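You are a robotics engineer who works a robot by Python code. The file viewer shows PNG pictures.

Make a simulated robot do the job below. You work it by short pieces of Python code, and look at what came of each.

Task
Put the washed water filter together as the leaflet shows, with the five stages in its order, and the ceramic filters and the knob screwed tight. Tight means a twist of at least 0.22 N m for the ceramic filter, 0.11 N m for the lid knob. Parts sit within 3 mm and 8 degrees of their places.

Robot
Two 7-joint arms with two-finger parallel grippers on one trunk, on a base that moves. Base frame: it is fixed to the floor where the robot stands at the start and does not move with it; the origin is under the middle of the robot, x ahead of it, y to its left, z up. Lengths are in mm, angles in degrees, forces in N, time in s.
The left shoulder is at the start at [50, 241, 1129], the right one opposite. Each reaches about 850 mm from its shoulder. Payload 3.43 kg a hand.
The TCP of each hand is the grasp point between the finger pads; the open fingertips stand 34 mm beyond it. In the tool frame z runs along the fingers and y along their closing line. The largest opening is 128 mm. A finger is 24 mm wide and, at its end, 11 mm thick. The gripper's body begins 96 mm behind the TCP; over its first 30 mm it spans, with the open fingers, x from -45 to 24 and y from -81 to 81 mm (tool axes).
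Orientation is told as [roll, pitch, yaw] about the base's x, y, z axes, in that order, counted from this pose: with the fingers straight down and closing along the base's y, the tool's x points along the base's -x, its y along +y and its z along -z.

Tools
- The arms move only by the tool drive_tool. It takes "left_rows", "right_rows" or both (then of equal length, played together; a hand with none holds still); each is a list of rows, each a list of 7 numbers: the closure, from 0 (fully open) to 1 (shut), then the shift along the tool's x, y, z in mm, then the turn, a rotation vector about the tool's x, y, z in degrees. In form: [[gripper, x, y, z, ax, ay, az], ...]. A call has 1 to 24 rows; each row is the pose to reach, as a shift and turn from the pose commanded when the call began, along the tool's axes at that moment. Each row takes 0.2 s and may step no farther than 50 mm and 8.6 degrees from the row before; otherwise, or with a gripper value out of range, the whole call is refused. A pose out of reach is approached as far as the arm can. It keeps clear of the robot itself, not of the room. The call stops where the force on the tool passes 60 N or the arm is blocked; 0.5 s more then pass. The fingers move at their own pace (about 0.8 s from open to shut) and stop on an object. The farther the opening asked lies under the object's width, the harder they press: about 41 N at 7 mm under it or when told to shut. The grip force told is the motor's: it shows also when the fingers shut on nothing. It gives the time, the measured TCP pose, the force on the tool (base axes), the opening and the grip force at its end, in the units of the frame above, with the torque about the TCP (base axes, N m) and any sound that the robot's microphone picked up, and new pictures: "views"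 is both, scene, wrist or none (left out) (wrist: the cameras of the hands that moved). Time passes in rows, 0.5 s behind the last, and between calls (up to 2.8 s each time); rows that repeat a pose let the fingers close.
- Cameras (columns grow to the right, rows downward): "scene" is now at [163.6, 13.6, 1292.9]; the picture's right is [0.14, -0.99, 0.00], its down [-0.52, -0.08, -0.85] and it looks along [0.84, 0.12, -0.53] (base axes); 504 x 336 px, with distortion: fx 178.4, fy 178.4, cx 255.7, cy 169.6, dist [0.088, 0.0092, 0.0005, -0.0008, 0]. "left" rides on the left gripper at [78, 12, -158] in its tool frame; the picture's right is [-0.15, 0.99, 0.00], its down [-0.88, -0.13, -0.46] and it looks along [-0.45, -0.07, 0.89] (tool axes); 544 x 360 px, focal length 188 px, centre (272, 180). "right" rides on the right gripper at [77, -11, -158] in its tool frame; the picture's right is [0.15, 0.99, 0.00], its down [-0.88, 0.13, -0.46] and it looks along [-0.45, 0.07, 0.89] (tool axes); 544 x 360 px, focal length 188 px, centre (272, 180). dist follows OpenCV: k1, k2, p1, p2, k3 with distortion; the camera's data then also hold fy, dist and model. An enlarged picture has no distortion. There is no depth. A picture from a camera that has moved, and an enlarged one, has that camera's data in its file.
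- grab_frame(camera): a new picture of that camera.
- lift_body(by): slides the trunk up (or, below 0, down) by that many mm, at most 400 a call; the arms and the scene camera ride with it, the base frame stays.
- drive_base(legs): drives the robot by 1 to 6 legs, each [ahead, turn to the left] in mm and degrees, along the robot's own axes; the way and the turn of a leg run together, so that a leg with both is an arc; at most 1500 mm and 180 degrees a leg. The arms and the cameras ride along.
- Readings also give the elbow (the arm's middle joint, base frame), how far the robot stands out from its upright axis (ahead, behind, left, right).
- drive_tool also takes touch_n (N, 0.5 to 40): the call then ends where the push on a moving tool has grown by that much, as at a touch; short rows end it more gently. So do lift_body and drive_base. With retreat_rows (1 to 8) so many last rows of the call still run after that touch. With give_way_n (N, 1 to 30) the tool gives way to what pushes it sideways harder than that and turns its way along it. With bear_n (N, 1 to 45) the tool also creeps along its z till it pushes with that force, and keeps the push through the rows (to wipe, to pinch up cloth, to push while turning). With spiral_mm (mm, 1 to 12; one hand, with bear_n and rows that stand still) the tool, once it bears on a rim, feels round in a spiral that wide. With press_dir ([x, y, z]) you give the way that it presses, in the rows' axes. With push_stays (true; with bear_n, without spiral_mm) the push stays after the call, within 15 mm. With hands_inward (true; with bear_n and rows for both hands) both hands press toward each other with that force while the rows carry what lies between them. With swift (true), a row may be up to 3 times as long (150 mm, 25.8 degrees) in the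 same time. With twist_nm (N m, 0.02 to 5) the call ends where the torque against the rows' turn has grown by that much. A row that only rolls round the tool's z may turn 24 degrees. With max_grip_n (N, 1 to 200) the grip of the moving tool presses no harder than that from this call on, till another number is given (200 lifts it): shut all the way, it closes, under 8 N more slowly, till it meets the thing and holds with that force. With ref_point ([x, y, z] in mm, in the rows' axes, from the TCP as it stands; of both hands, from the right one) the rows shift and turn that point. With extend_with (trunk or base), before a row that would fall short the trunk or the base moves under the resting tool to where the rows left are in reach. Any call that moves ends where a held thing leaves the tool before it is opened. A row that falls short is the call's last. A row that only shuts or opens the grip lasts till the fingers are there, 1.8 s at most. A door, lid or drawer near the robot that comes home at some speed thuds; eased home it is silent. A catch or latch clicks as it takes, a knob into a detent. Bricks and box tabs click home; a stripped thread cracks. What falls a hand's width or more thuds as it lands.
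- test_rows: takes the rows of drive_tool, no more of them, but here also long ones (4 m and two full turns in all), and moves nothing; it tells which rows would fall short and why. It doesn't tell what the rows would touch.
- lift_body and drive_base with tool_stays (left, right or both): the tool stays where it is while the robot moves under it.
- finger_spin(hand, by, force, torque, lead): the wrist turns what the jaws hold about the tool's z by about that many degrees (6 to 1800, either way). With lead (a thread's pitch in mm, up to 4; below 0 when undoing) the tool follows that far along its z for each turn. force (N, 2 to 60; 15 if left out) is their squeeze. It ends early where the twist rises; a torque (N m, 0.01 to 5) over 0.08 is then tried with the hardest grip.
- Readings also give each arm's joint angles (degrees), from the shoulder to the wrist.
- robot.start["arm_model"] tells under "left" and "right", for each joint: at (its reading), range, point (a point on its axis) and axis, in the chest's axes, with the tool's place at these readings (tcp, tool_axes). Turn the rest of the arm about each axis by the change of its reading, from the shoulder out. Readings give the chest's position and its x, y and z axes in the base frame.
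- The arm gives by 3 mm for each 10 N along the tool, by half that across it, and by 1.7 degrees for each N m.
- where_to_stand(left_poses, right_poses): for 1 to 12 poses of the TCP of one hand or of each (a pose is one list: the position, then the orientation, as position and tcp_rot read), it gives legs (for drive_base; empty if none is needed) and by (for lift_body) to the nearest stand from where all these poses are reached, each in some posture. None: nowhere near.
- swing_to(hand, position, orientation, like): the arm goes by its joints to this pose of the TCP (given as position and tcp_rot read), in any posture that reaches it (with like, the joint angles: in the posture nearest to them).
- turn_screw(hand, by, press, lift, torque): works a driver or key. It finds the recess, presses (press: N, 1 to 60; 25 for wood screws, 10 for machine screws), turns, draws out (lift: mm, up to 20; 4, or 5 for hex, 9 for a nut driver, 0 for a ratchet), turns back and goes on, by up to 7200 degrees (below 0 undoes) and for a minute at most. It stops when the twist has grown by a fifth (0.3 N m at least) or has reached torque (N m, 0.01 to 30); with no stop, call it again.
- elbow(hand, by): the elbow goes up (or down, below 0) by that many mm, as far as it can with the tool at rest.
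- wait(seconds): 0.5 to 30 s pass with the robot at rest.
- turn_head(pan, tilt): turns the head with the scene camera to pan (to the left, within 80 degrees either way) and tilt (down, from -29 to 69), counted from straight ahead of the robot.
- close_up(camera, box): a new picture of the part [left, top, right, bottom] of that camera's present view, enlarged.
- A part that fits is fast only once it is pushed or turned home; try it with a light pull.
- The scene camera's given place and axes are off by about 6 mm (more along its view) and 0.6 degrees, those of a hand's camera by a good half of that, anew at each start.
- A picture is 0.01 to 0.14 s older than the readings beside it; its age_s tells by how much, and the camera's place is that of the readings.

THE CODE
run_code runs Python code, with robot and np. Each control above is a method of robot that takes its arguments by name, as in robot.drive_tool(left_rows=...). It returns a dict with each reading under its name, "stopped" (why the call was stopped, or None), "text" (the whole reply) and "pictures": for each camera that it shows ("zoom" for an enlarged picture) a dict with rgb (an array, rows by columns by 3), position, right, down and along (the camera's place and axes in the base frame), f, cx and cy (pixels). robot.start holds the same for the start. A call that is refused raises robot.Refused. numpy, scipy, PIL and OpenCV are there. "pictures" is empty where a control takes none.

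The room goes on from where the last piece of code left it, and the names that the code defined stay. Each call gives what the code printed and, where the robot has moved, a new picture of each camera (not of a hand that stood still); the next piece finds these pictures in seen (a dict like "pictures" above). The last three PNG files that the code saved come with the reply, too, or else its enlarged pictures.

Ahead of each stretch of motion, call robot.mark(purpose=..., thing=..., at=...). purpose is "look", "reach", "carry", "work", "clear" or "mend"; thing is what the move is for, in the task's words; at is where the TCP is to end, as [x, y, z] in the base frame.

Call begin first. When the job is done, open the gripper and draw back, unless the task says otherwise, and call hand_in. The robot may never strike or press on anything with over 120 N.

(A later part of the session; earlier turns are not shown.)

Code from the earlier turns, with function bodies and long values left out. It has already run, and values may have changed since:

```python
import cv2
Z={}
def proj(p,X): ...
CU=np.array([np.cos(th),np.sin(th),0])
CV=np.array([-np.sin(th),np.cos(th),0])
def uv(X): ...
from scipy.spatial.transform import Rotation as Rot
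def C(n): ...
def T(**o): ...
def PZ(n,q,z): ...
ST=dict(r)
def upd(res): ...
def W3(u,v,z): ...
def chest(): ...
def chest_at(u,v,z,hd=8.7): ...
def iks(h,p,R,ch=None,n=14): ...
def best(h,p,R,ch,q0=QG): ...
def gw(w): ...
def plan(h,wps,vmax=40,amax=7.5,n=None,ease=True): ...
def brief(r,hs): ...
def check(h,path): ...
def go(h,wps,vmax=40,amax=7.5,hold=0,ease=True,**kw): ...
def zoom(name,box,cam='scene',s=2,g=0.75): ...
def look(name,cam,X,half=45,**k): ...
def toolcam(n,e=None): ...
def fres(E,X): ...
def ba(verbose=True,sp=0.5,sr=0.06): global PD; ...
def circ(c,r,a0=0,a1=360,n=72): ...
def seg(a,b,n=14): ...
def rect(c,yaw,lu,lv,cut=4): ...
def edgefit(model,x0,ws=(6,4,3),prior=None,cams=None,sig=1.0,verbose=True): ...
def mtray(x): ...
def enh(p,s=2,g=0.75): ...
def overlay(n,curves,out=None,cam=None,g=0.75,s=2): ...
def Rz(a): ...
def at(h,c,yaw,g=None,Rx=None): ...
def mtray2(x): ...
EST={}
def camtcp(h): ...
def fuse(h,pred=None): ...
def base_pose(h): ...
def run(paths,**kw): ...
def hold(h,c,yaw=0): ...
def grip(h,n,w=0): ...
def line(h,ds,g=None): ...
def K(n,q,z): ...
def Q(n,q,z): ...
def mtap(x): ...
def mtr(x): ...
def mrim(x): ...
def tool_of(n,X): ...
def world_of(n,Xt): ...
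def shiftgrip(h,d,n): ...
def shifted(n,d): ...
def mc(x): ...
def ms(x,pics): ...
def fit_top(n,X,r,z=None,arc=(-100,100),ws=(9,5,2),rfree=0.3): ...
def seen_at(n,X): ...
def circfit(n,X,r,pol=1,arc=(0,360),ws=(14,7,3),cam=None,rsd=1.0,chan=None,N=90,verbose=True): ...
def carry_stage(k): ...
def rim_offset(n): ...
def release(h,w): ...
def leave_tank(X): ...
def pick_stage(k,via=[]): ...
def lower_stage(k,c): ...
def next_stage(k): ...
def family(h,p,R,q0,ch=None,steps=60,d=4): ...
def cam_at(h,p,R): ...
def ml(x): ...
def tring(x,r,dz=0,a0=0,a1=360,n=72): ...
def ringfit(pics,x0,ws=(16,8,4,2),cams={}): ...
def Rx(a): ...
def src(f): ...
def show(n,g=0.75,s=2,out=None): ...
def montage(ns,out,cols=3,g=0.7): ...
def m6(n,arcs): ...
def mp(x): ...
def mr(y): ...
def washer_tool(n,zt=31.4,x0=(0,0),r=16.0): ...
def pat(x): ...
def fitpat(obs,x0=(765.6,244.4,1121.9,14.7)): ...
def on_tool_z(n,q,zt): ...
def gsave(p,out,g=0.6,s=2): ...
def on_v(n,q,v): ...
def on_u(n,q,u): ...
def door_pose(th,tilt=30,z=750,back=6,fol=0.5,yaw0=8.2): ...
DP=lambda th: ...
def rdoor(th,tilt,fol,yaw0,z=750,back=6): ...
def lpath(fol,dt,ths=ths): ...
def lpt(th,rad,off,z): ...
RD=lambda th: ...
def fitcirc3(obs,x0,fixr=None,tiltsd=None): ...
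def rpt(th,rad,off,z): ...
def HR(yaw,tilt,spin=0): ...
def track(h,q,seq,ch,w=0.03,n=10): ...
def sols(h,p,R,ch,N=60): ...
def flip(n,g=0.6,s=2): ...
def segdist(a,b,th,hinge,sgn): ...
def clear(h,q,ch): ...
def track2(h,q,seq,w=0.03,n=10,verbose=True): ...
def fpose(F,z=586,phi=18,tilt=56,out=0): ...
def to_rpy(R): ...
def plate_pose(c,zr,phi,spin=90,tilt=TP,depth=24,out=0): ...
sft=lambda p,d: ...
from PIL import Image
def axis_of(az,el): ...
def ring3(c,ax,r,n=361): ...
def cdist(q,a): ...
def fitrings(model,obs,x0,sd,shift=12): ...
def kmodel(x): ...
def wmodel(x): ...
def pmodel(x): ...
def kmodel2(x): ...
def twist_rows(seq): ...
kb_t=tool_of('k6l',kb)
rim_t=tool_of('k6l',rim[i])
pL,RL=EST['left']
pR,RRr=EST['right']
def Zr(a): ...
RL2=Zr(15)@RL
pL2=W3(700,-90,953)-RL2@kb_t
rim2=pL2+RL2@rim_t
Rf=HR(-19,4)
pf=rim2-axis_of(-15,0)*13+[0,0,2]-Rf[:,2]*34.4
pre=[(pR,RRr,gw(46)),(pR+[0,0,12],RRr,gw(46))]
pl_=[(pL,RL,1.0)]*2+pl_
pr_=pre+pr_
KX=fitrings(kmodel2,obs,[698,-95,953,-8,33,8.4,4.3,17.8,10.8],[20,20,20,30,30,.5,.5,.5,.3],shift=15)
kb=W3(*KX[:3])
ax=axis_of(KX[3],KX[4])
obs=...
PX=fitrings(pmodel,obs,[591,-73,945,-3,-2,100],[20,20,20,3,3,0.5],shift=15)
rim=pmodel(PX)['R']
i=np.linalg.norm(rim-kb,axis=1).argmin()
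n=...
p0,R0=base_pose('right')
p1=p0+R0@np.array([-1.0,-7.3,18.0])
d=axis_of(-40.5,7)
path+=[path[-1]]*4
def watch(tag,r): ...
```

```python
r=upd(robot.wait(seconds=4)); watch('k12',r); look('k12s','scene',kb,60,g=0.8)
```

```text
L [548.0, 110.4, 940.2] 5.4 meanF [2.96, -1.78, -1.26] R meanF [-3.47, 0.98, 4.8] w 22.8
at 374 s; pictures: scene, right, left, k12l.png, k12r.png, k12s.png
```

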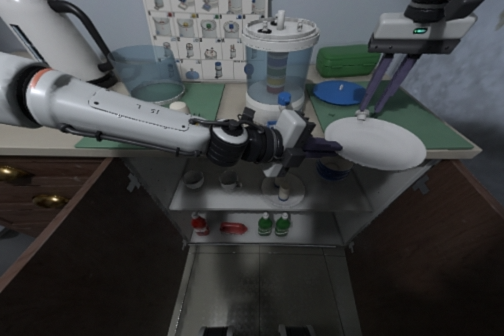

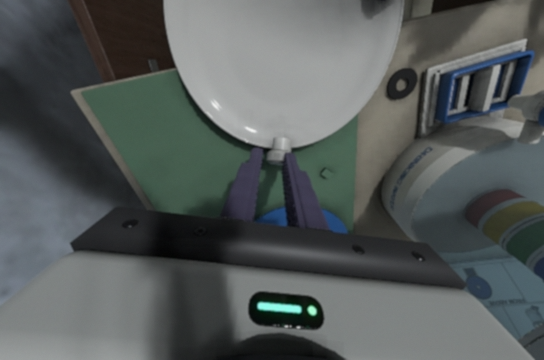

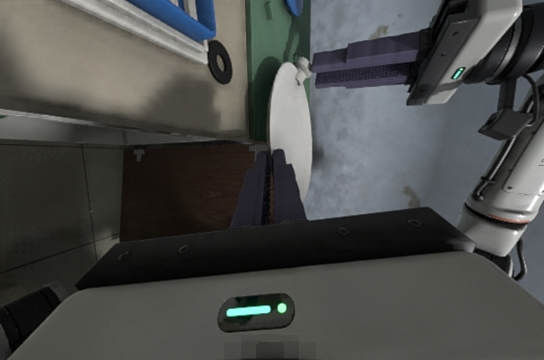

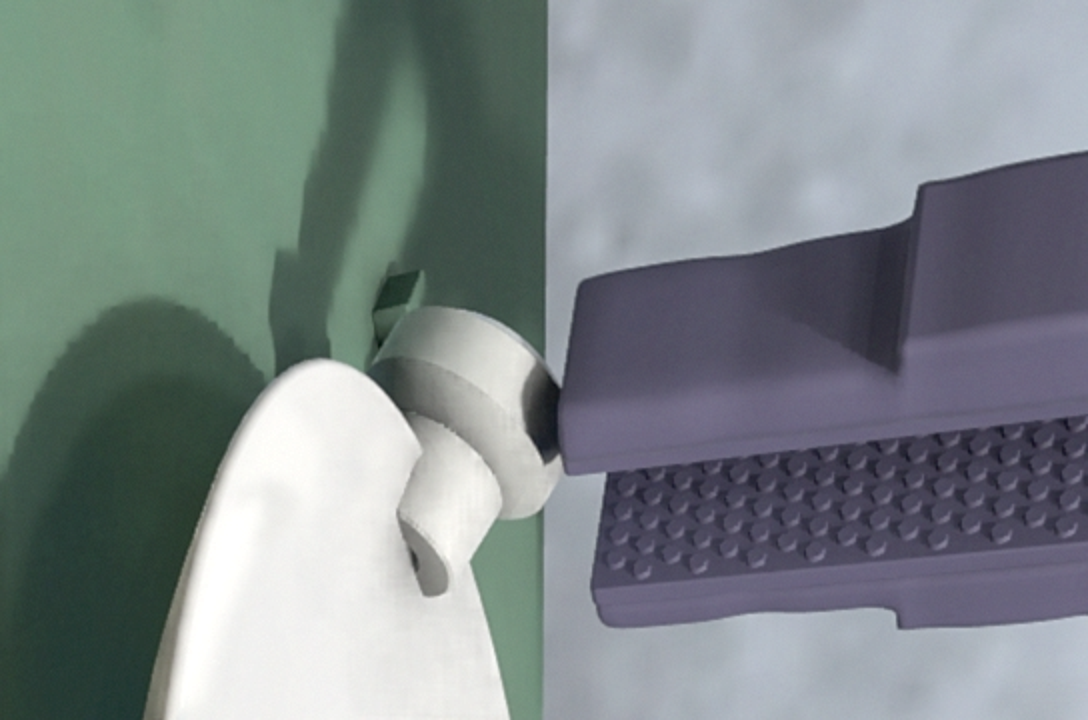

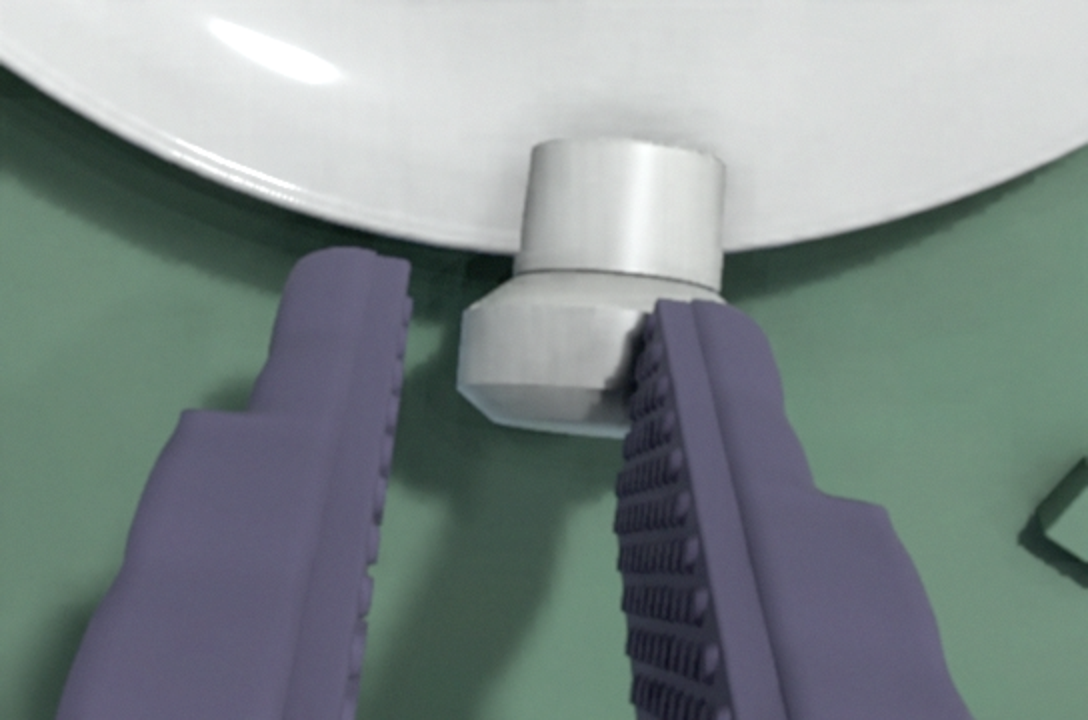

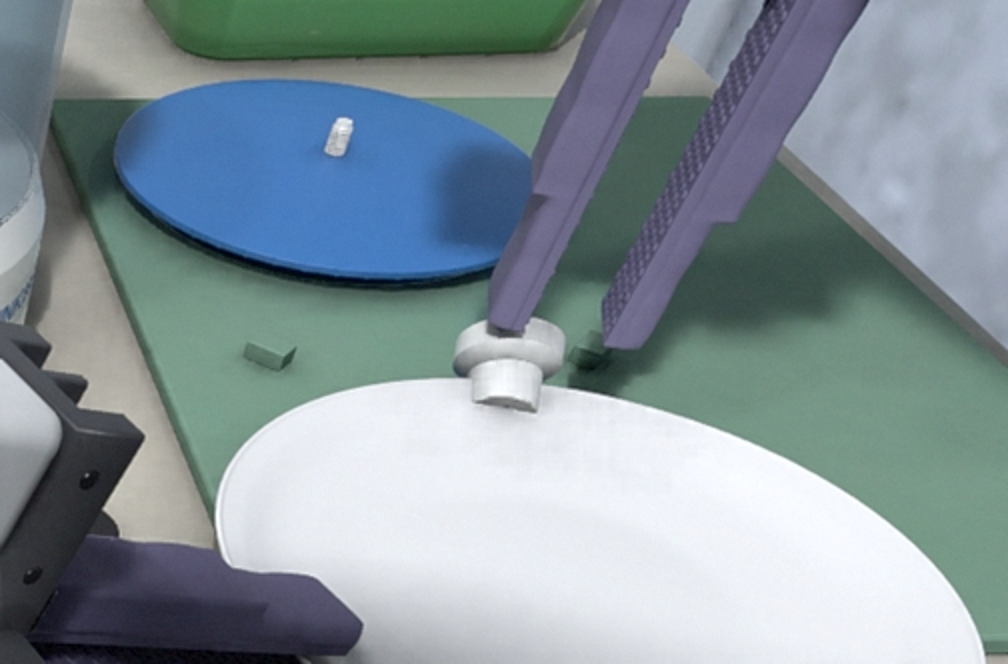

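```python
p0,R0=base_pose('right'); p1=p0+R0@np.array([8.,6,-18])
robot.mark(purpose='mend',thing='lid knob',at=list(map(float,p1.round())))
r=run({'right':plan('right',[(p0+[0,0,14],R0,gw(36)),(p1,R0,gw(52))],n=3)})
def strip(frames,out,cols=4,g=0.8):
    ims=[np.array(enh(p,1,g)) for p in frames]; ims=[cv2.resize(a,(360,238),interpolation=cv2.INTER_AREA) for a in ims]
    while len(ims)%cols: ims.append(np.zeros_like(ims[0]))
    Image.fromarray(np.vstack([np.hstack(ims[k:k+cols]) for k in range(0,len(ims),cols)])).save(out)
FL=[];FR=[]
import time; t0=time.time()
for k in range(12):
    FL.append(robot.close_up(camera='left',box=[262,42,346,98])['pictures']['zoom']); FR.append(robot.close_up(camera='right',box=[225,120,325,186])['pictures']['zoom'])
    r=upd(robot.wait(seconds=2))
print(time.time()-t0,r['clock'],r['left_contact_force'],r['left_gripper_width'],[l for l in r['text'].split('\n') if 'heard' in l])
strip(FL,'seqL.png'); strip(FR,'seqR.png')
```

```text
right off by [ 6.7 -2.8  0.1]
right pos [694.8, 2.9, 1001.4] uv [ 688.1  -96.2 1001.4] rot [0.0, -3.6, -10.7] F [-1.0, 0.1, 0.2] T [0.04, -0.04, -0.01] w 51.4 gf 0.0 q [ 118.   30. -113.   57.  -68.   94. -138.]
t 374.8 stopped: None ["right joints allow a turn about the tool's z of: [320.0, -30.0]", 'stops so far: 1']
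right est [ 694.4    1.5 1002.5] uv [ 687.5  -97.5 1002.5] read-est [ 0.4  1.4 -1.1] cam-est [-0.3 -1.   0.8]
63.337327003479004 398.8 [-0.1, 0.5, -3.1] 4.1 []
at 399 s; pictures: scene, right, seqL.png, seqR.png
```

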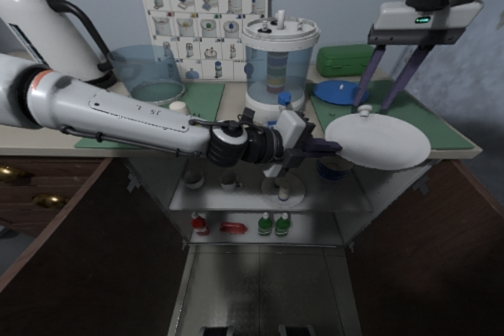

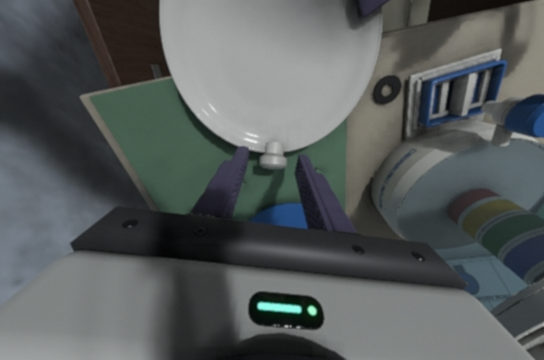

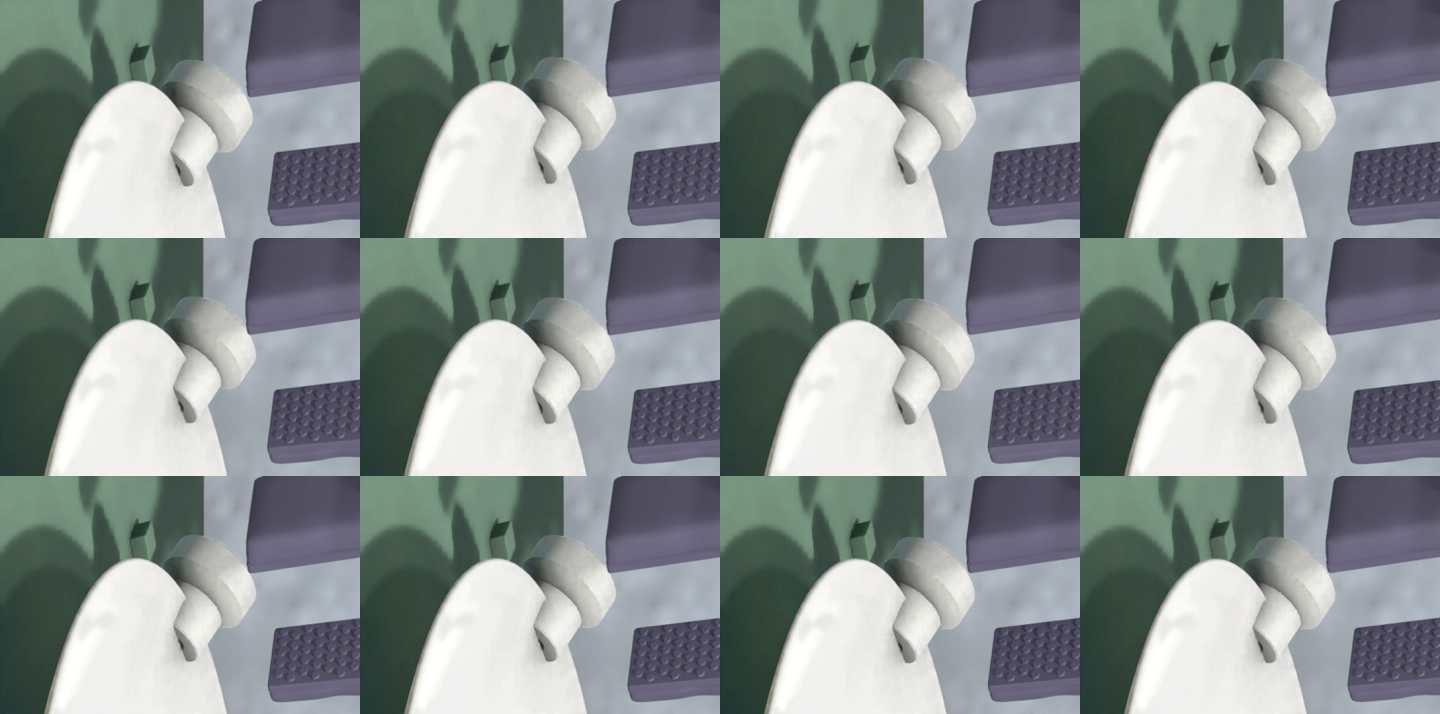

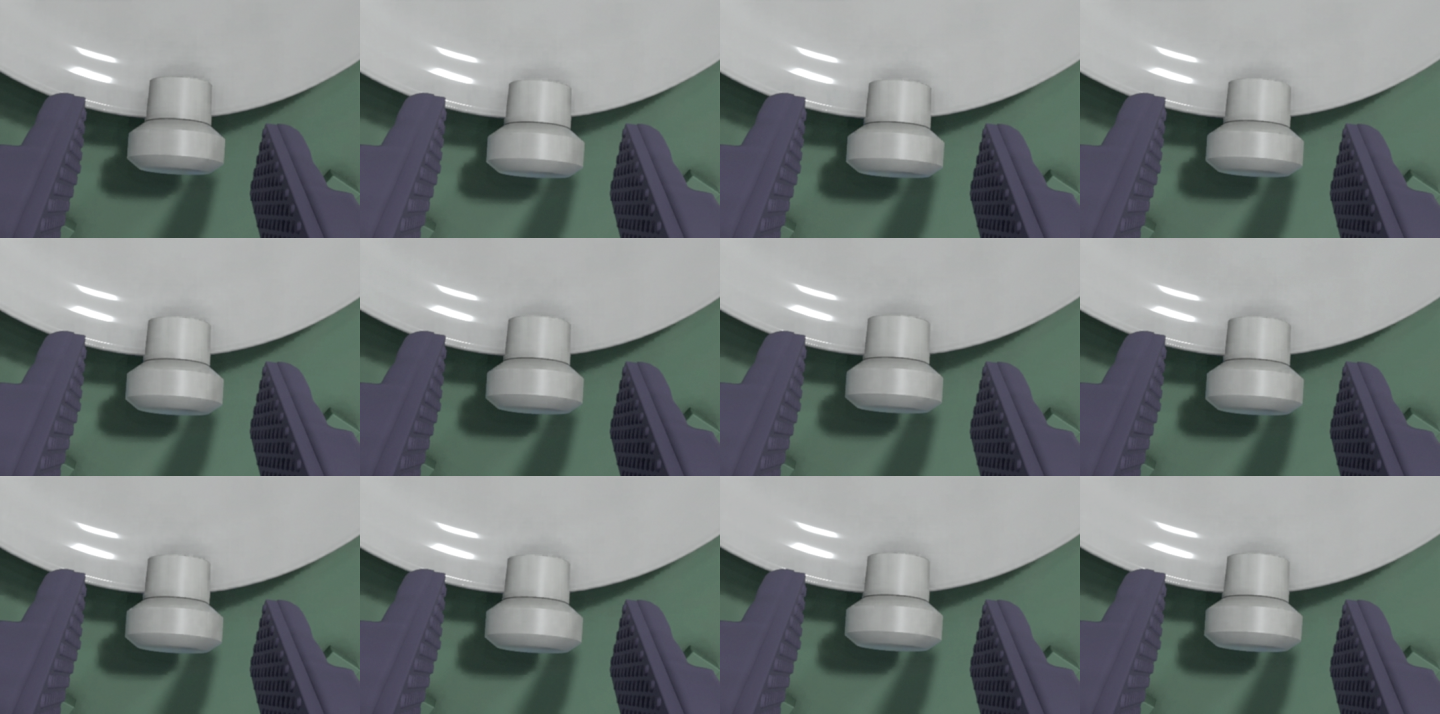

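```python
def crop(n,box,size=(540,540),g=0.6):
    a=np.array(enh(Z[n],2,g)); return cv2.resize(a[box[1]:box[3],box[0]:box[2]],size,interpolation=cv2.INTER_CUBIC)
A=np.hstack([crop('k11l',(300,300,660,660)),crop('k12l',(290,285,650,645))])
B=np.hstack([crop('k10l',(300,270,740,710)),crop('k8l',(260,270,700,710))])
Image.fromarray(np.vstack([A,B])).save('cmp.png')
```

```text
at 399 s; pictures: cmp.png
```

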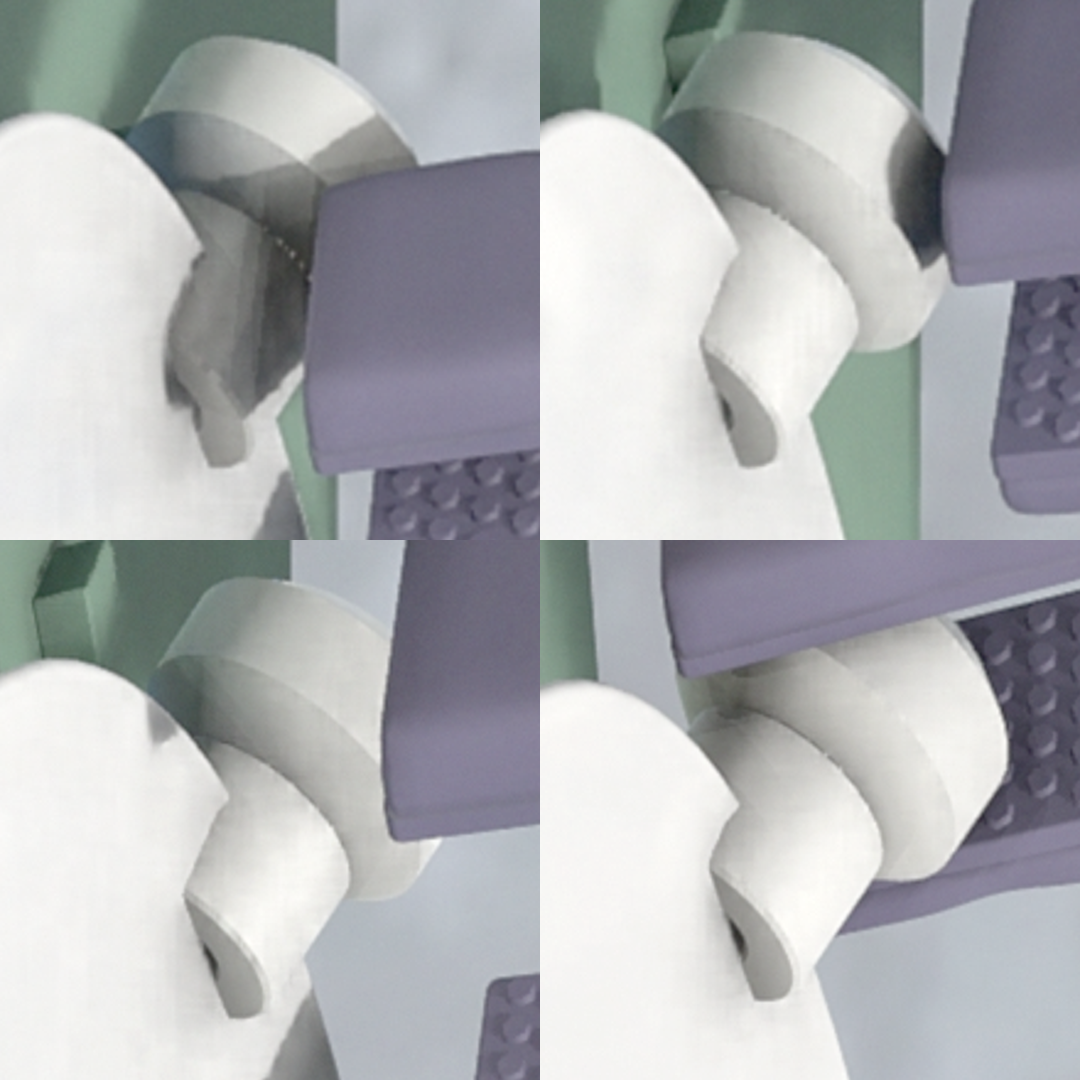

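```python
fuse('left'); fuse('right')
zoom('k13l',[268,42,340,90],'left',g=0.8); zoom('k13r',[235,128,315,181],'right',g=0.8); look('k13s','scene',kb,20,g=0.8)
```

```text
left est [546.7 111.1 939.7] uv [557.   31.9 939.7] read-est [ 0.1 -0.8 -0.8] cam-est [-0.   0.6  0.6]
right est [ 694.4    1.6 1002.4] uv [ 687.6  -97.5 1002.4] read-est [ 0.4  1.4 -1. ] cam-est [-0.3 -1.1  0.8]
at 399 s; pictures: k13l.png, k13r.png, k13s.png
```

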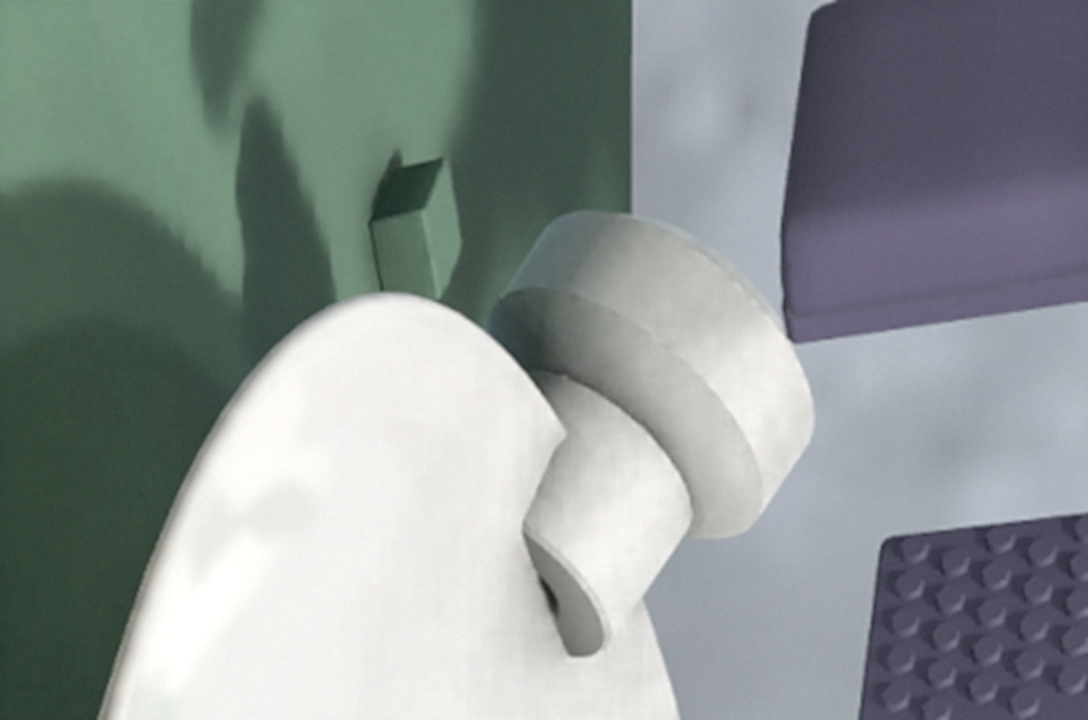

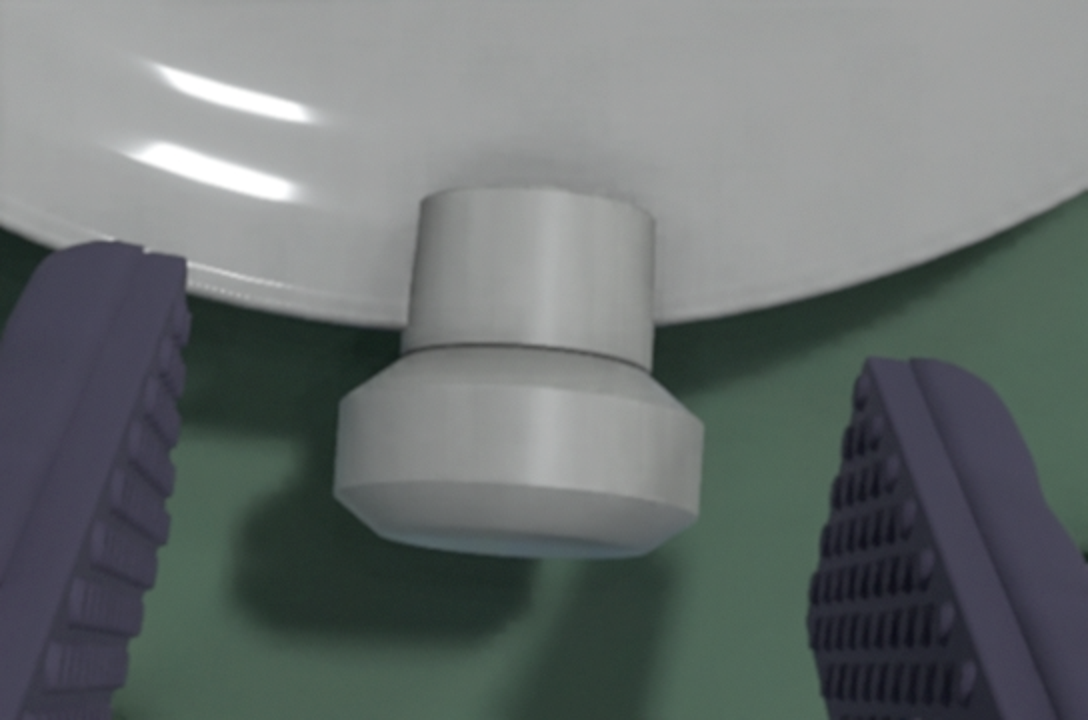

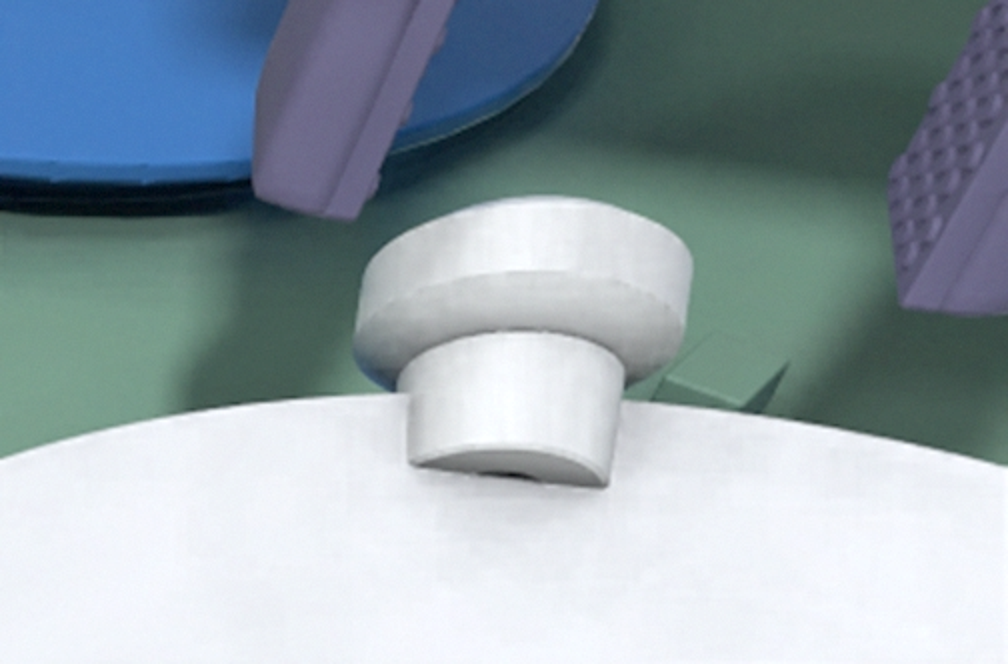

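```python
obs=[('k13r','C',[(422,201),(470,189),(540,187),(600,195),(653,215)]),('k13r','J',[(403,354),(450,345),(520,346),(590,354),(650,371)]),('k13r','A',[(341,402),(420,387),(520,387),(620,399),(703,424)]),('k13r','B',[(335,491),(420,482),(520,485),(620,497),(697,515)]),
('k13l','C',[(525,533),(560,550),(592,590),(606,630),(590,656)]),('k13l','J',[(535,372),(575,377),(630,412),(675,465),(692,515)]),('k13l','A',[(492,315),(530,288),(590,297),(660,335),(725,405),(760,480),(745,530),(705,538)]),('k13l','B',[(550,222),(595,210),(660,226),(730,275),(790,345),(814,410)]),
('k13s','C',[(410,463),(460,449),(520,446),(580,460),(608,485)]),('k13s','J',[(397,385),(430,347),(510,331),(590,340),(624,372)]),('k13s','A',[(354,350),(385,303),(460,277),(550,270),(640,288),(684,330)]),('k13s','B',[(365,268),(410,226),(480,203),(560,200),(650,216),(692,260)])]
KX=fitrings(kmodel2,obs,[698,-95,949,-14,33,8.3,4.3,17.7,10.9],[20,20,20,30,30,.5,.5,.5,.3],shift=15)
kb=W3(*KX[:3]); ax=axis_of(KX[3],KX[4])
print('tool coords: head bottom',tool_of('k13r',kb).round(1),'head top',tool_of('k13r',kb+ax*KX[5]).round(1),'stem end',tool_of('k13r',kb-ax*KX[7]).round(1))
obs=[('k13r','R',[(0,225),(55,250),(190,295),(300,317),(400,327),(660,325),(780,307),(900,272),(1000,232),(1088,187)]),('k13l','R',[(100,720),(130,620),(170,510),(220,415),(300,328),(385,292),(450,305),(510,355),(563,428),(648,605),(680,715)]),('k13s','R',[(0,460),(100,430),(200,408),(300,397),(400,392),(630,399),(750,411),(880,435),(1008,467)])]
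PX=fitrings(pmodel,obs,[591,-73,945,-3,-2,100],[20,20,20,3,3,0.5],shift=15)
rim=pmodel(PX)['R']; i=np.linalg.norm(rim-kb,axis=1).argmin(); print('rim',uv(rim[i]),'tool',tool_of('k13r',rim[i]).round(1),'along axis',((rim[i]-kb)@ax).round(1))
for nm,Xt,q in (('right finger outer',[-12,-25.7,34.4],(884,540)),('left finger inner',[12,25.7,34.4],(795,343))):
    print(nm,(proj(C('k13l'),world_of('k13r',Xt))*2).round(),q)
for nm,Xt,q in (('left finger inner',[12,25.7,34.4],(357,219)),('right finger inner',[12,-25.7,34.4],(903,307))):
    print('scene',nm,(proj(C('k13s'),world_of('k13r',Xt))*2).round(),q)
for nm,Xt,q in (('left finger inner',[12,25.7,34.4],(868,358)),('right finger inner',[12,-25.7,34.4],(186,259))):
    print('own',nm,(proj(C('k13r'),world_of('k13r',Xt))*2).round(),q)
print('rest',uv(PZ('k13l',(440,160),916)),uv(PZ('k13s',(668,376),916)),T(k13l=(425,208),k13s=(668,376)))
```

```text
[696.5 -99.3 949.3 -15.   33.5   8.1   4.4  17.9  11. ] {'k13l': [-8.0, -0.0], 'k13r': [-5.0, -10.0], 'k13s': [-6.0, 11.0]} rms 0.67
tool coords: head bottom [-5.8  2.4 54.4] head top [-12.8   2.9  50.3] stem end [ 9.6  1.4 63.3]
[591.8 -78.9 941.9  -4.5  -2.1 100. ] {'k13l': [2.0, -5.0], 'k13r': [-3.0, -6.0], 'k13s': [-3.0, 1.0]} rms 0.64
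rim [689.9 -98.3 946. ] tool [ 1.   1.2 57.3] along axis -7.4
right finger outer [[883. 537.]] (884, 540)
left finger inner [[788. 365.]] (795, 343)
scene left finger inner [[369. 223.]] (357, 219)
scene right finger inner [[898. 305.]] (903, 307)
own left finger inner [[857. 351.]] (868, 358)
own right finger inner [[206. 256.]] (186, 259)
rest [ 752.3 -154.3  916. ] [ 742.4 -149.2  916. ] (array([759.6, -43.3, 914.6]), [0.5, 0.5])
at 399 s; pictures: none, as the robot has not moved
```

```python
kbs=seen_at('k13r',kb); rad=axis_of(KX[3],0); print(uv(kbs))
Rf=HR(-19,15); corner=kbs-rad*7.0+np.array([0,0,-5.5]); pf=corner-Rf@np.array([-12,0,34.4])
robot.mark(purpose='mend',thing='lid knob',at=list(map(float,pf.round())))
path=plan('right',[(pf+[0,0,12],Rf,gw(42)),(pf,Rf,gw(36))],n=6); path+=[(pf,Rf,1.0)]
if check('right',path):
    r=run({'right':path},max_grip_n=25); print('L',r['left_position'],r['left_contact_force'],r['left_gripper_width'])
    zoom('k14l',[262,38,352,98],'left',g=0.8); zoom('k14r',[235,133,315,186],'right',g=0.8); look('k14s','scene',kb,22,g=0.8)
```

```text
[697.  -98.2 948.5]
every row is in reach
right pos [674.9, 8.0, 972.5] uv [669.1 -88.3 972.5] rot [0.6, -15.0, -10.9] F [-3.0, 0.8, 3.4] T [-0.05, 0.03, 0.03] w 0.1 gf 31.4 q [ 123.   40. -118.   82.  -77.   80. -123.]
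t 402.9 stopped: None ["right joints allow a turn about the tool's z of: [300.0, -50.0]", 'stops so far: 1']
right est [675.6   6.8 973.5] uv [669.7 -89.6 973.5] read-est [-0.7  1.2 -1. ] cam-est [-1.  -1.   1.2]
L [548.1, 111.5, 938.9] [2.7, -1.5, -3.7] 5.0
at 404 s; pictures: scene, right, k14l.png, k14r.png, k14s.png
```

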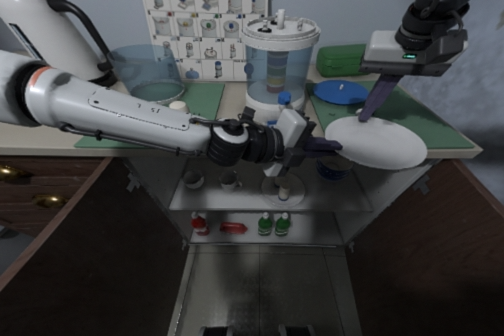

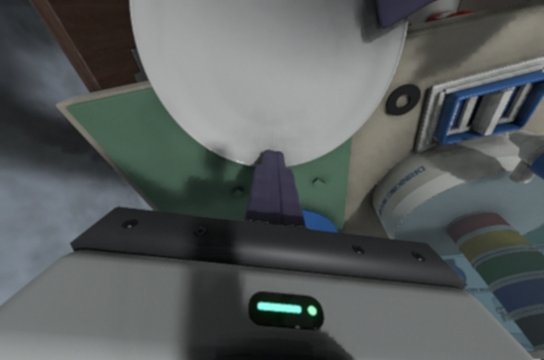

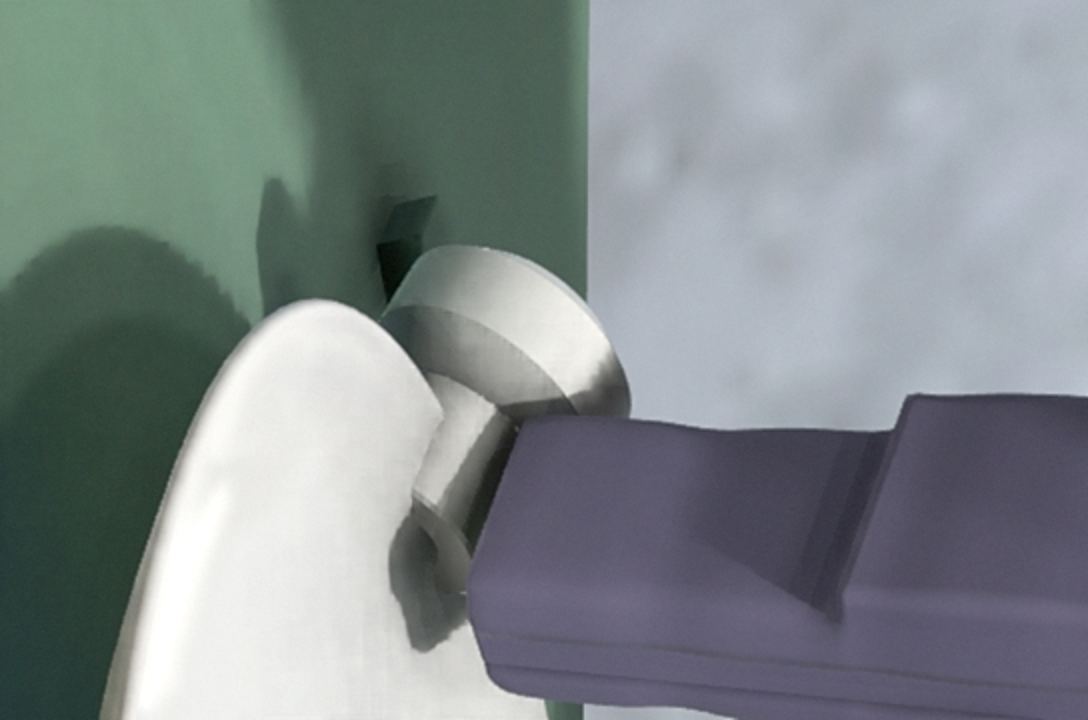

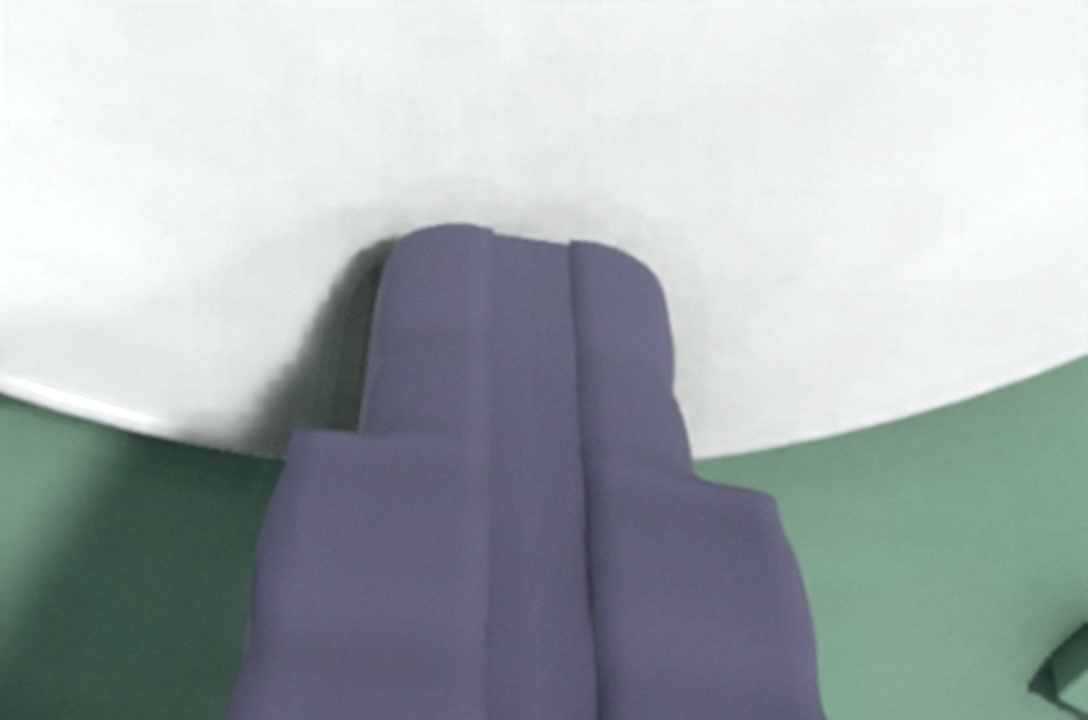

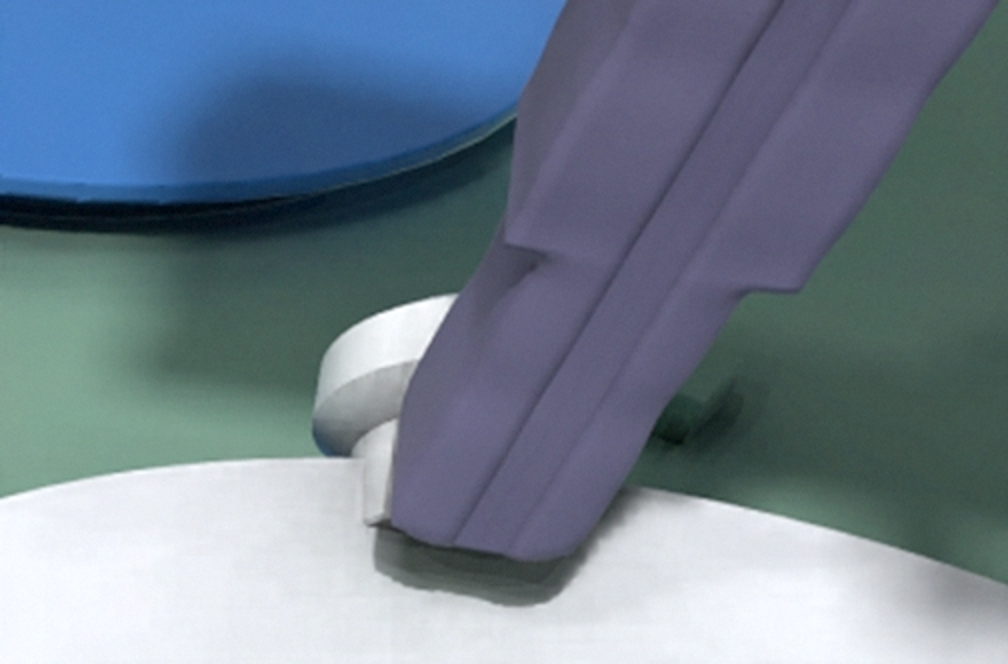

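```python
obs=[('k14l','C',[(412,490),(440,510),(465,545)]),('k14l','J',[(428,373),(460,381),(500,407)]),('k14l','A',[(381,320),(410,306),(460,316),(520,352),(575,410)]),('k14l','B',[(425,255),(465,245),(520,260),(580,305),(620,360),(631,405)]),
('k14s','A',[(313,425),(340,390),(380,368),(415,360)]),('k14s','B',[(318,375),(350,330),(400,305),(450,295)]),('k14s','J',[(352,452),(370,428),(398,417)]),('k14s','C',[(366,522),(388,512)])]
K14=fitrings(kmodel2,obs,[697,-99,940,-15,30,8.3,4.3,17.7,10.9],[20,4,20,4,10,.3,.3,.3,.2],shift=6)
kb=W3(*K14[:3]); ax=axis_of(K14[3],K14[4]); tl=axis_of(K14[3]+90,0); nn=np.cross(ax,tl)
for Xt in ([-12,0,34.4],[0,0,34.4],[12,0,34.4],[-12,0,24.4]):
    X=world_of('k14r',Xt)-kb; print(Xt,'s,lat,h',np.round([X@ax,X@tl,X@nn],1))
overlay('k14l',[c[::9] for c in list(kmodel2(K14).values())]+[np.array([world_of('k14r',[x,y,34.4]) for x in np.linspace(-12,12,9) for y in (0,9)])])
```

```text
[697.1 -99.3 936.7 -16.7  29.2   8.4   4.1  17.7  10.9] {'k14l': [0.0, 1.0], 'k14s': [-4.0, 3.0]} rms 0.59
[-12, 0, 34.4] s,lat,h [-4.7 -0.  11.4]
[0, 0, 34.4] s,lat,h [-16.3   0.5  14.4]
[12, 0, 34.4] s,lat,h [-27.9   1.   17.4]
[-12, 0, 24.4] s,lat,h [-2.2  0.  21.1]
at 404 s; pictures: k14l.png
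```

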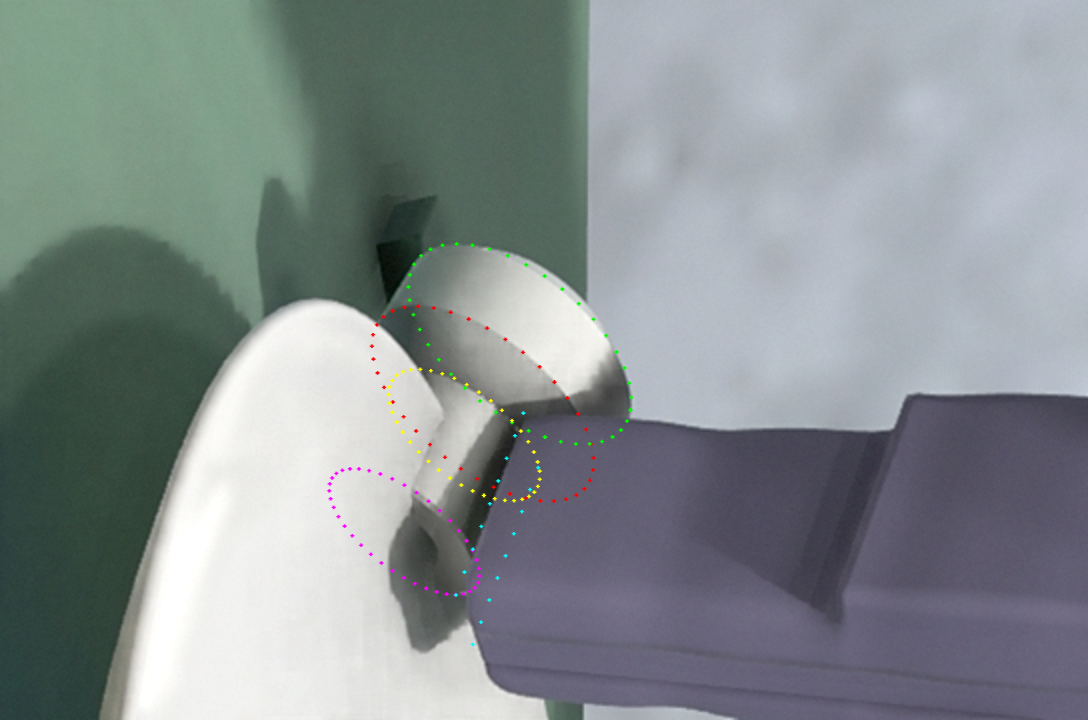

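```python
kb13=W3(*KX[:3]); pc13=W3(*PX[:3]); n13=Rot.from_euler('xy',PX[3:5],degrees=True).as_matrix()[:,2]
kb_t=tool_of('k13l',kb13); kax_t=tool_of('k13l',kb13+axis_of(KX[3],KX[4]))-kb_t; pc_t=tool_of('k13l',pc13); pn_t=tool_of('k13l',pc13+n13)-pc_t
pL,RL=EST['left']; n_=RL@pn_t; Rlev=Rot.from_rotvec(np.cross(n_,[0,0,1.])).as_matrix()
def azel(a): return np.degrees(np.arctan2(a@CV,a@CU)).round(1),np.degrees(np.arcsin(a[2]/np.linalg.norm(a))).round(1)
RL3=Zr(30)@Rlev@RL; pL3=W3(603,-104,929)-RL3@pc_t
print('tcp',uv(pL3),'z axis',azel(RL3[:,2]),'knob',uv(pL3+RL3@kb_t),azel(RL3@kax_t),'pinch',uv(pL3+RL3@np.array([0,0,22.])))
for x in (-12,12): print('lower tip',uv(pL3+RL3@np.array([x,-13,34.4])))
for x in (-45,24): print('body',uv(pL3+RL3@np.array([x,-81,-96.])))
print('cam',uv(pL3+RL3@np.array([78,12,-158.])))
ch=chest(); track2('left',ST['left_joint angles'],[(pL,RL,ch),(pL3,RL3,ch)])
kb3=pL3+RL3@kb_t; kaz=azel(RL3@kax_t)[0]
Rf=HR(kaz-6,15); corner=kb3-axis_of(kaz,0)*7+[0,0,-4]; pf=corner-Rf@np.array([-12,0,34.4])
track2('right',ST['right_joint angles'],[(*EST['right'],ch),(pf+[0,0,15],Rf,ch),(pf,Rf,ch),(pf+axis_of(kaz-26,0)*35,Rf,ch)])
```

```text
tcp [517.4 -25.2 937.4] z axis (np.float64(-38.5), np.float64(-25.4)) knob [704.2 -69.5 932. ] (np.float64(12.4), np.float64(30.7)) pinch [532.9 -37.6 928. ]
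lower tip [529.9 -50.2 910.7]
lower tip [545.  -31.5 911.1]
body [394.9  16.5 904.7]
body [438.3  70.2 905.8]
cam [ 458.5  120.9 1017.3]
   [517. -25. 937.] err 0.0 marg 19 jump 6 door,wall [176 758] el [ 446.  391. 1066.] [90.0, -4.0, -96.0, 109.0, 23.0, -73.0, -3.0]
   [677. -73. 973.] err 0.0 marg 23 jump 5 door,wall [193 120] el [ 371. -247. 1155.] [111.0, 43.0, -99.0, 80.0, -83.0, 85.0, -149.0]
   [677. -73. 958.] err 0.0 marg 23 jump 0 door,wall [191 118] el [ 371. -249. 1147.] [109.0, 43.0, -99.0, 82.0, -85.0, 84.0, -148.0]
   [711. -82. 958.] err 0.0 marg 18 jump 1 door,wall [191 119] el [ 388. -229. 1144.] [108.0, 39.0, -98.0, 70.0, -84.0, 84.0, -154.0]
at 404 s; pictures: none, as the robot has not moved
```

```python
pR,RRr=EST['right']; n=9
pl_=[(pL,RL,1.0)]*2+plan('left',[(pL3+[0,0,12],RL3,1.0)],n=n)+[(pL3+[0,0,dz],RL3,1.0) for dz in (7,3,0,0,0,0)]
pr_=[(pR+[0,0,14],RRr,gw(12)),(pR+[0,0,28],RRr,gw(26))]
mid=plan('right',[(pf+[0,0,36],Rf,gw(44))],n=n); pr_+=[(p+np.array([0,0,28.*(1-(k+1)/n)]),R,gw(44)) for k,(p,R,g) in enumerate(mid)]
pr_+=[(pf+[0,0,dz],Rf,gw(44)) for dz in (29,22,17,17,17,17)]
for a,b in zip(pl_,pr_): print((b[1].T@(a[0]+a[1]@kb_t-b[0])).round(1),end=' ')
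robot.mark(purpose='mend',thing='lid knob',at=list(map(float,pr_[-1][0].round())))
if check('left',pl_) and check('right',pr_):
    r=run({'left':pl_,'right':pr_}); print(r['left_mean force'])
    zoom('k15l',[262,38,352,98],'left',g=0.8); look('k15r','right',kb3,42,g=0.8); look('k15s','scene',kb3,22,g=0.8)
```

```text
[-17.8  -1.   45. ] [-14.1  -1.1  58.5] [-15.4  -1.3  56.7] [-17.2  -1.9  57.1] [-18.5  -2.5  58.1] [-18.9  -2.9  58.7] [-18.5  -2.8  59. ] [-17.4  -2.3  59.1] [-15.6  -1.2  58.8] [-13.7   0.2  57.9] [-13.5   0.7  55.5] [-14.1   0.7  53.6] [-14.8   0.7  50.7] [-15.4   0.7  48.8] [-15.4   0.7  48.8] [-15.4   0.7  48.8] [-15.4   0.7  48.8] every row is in reach
every row is in reach
left pos [517.4, 48.4, 938.5] uv [519.  -25.9 938.5] rot [64.9, 1.0, -120.5] F [0.5, -0.3, -2.7] T [0.1, 0.22, -0.01] w 4.2 gf 41.1 q [ 112.   -9. -110.  109.   30.  -63.   20.]
right pos [681.4, 24.5, 975.2] uv [677.9 -72.9 975.2] rot [0.3, -15.2, 14.6] F [1.3, 0.0, 0.0] T [0.0, -0.02, 0.01] w 44.4 gf 0.1 q [ 120.   41. -113.   81.  -75.   78. -150.]
t 408.6 stopped: None ["left joints allow a turn about the tool's z of: [30.0, -220.0]", "right joints allow a turn about the tool's z of: [330.0, -20.0]", 'stops so far: 1']
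left est [516.3  48.4 938.3] uv [518.  -25.7 938.3] read-est [ 1.1 -0.   0.2] cam-est [ 0.1 -0.5  1.1]
right est [680.6  24.5 975.4] uv [677.2 -72.8 975.4] read-est [ 0.8 -0.  -0.2] cam-est [-0.5  0.7  0.5]
[-0.13, 0.06, -2.61]
at 410 s; pictures: scene, right, left, k15l.png, k15r.png, k15s.png
```

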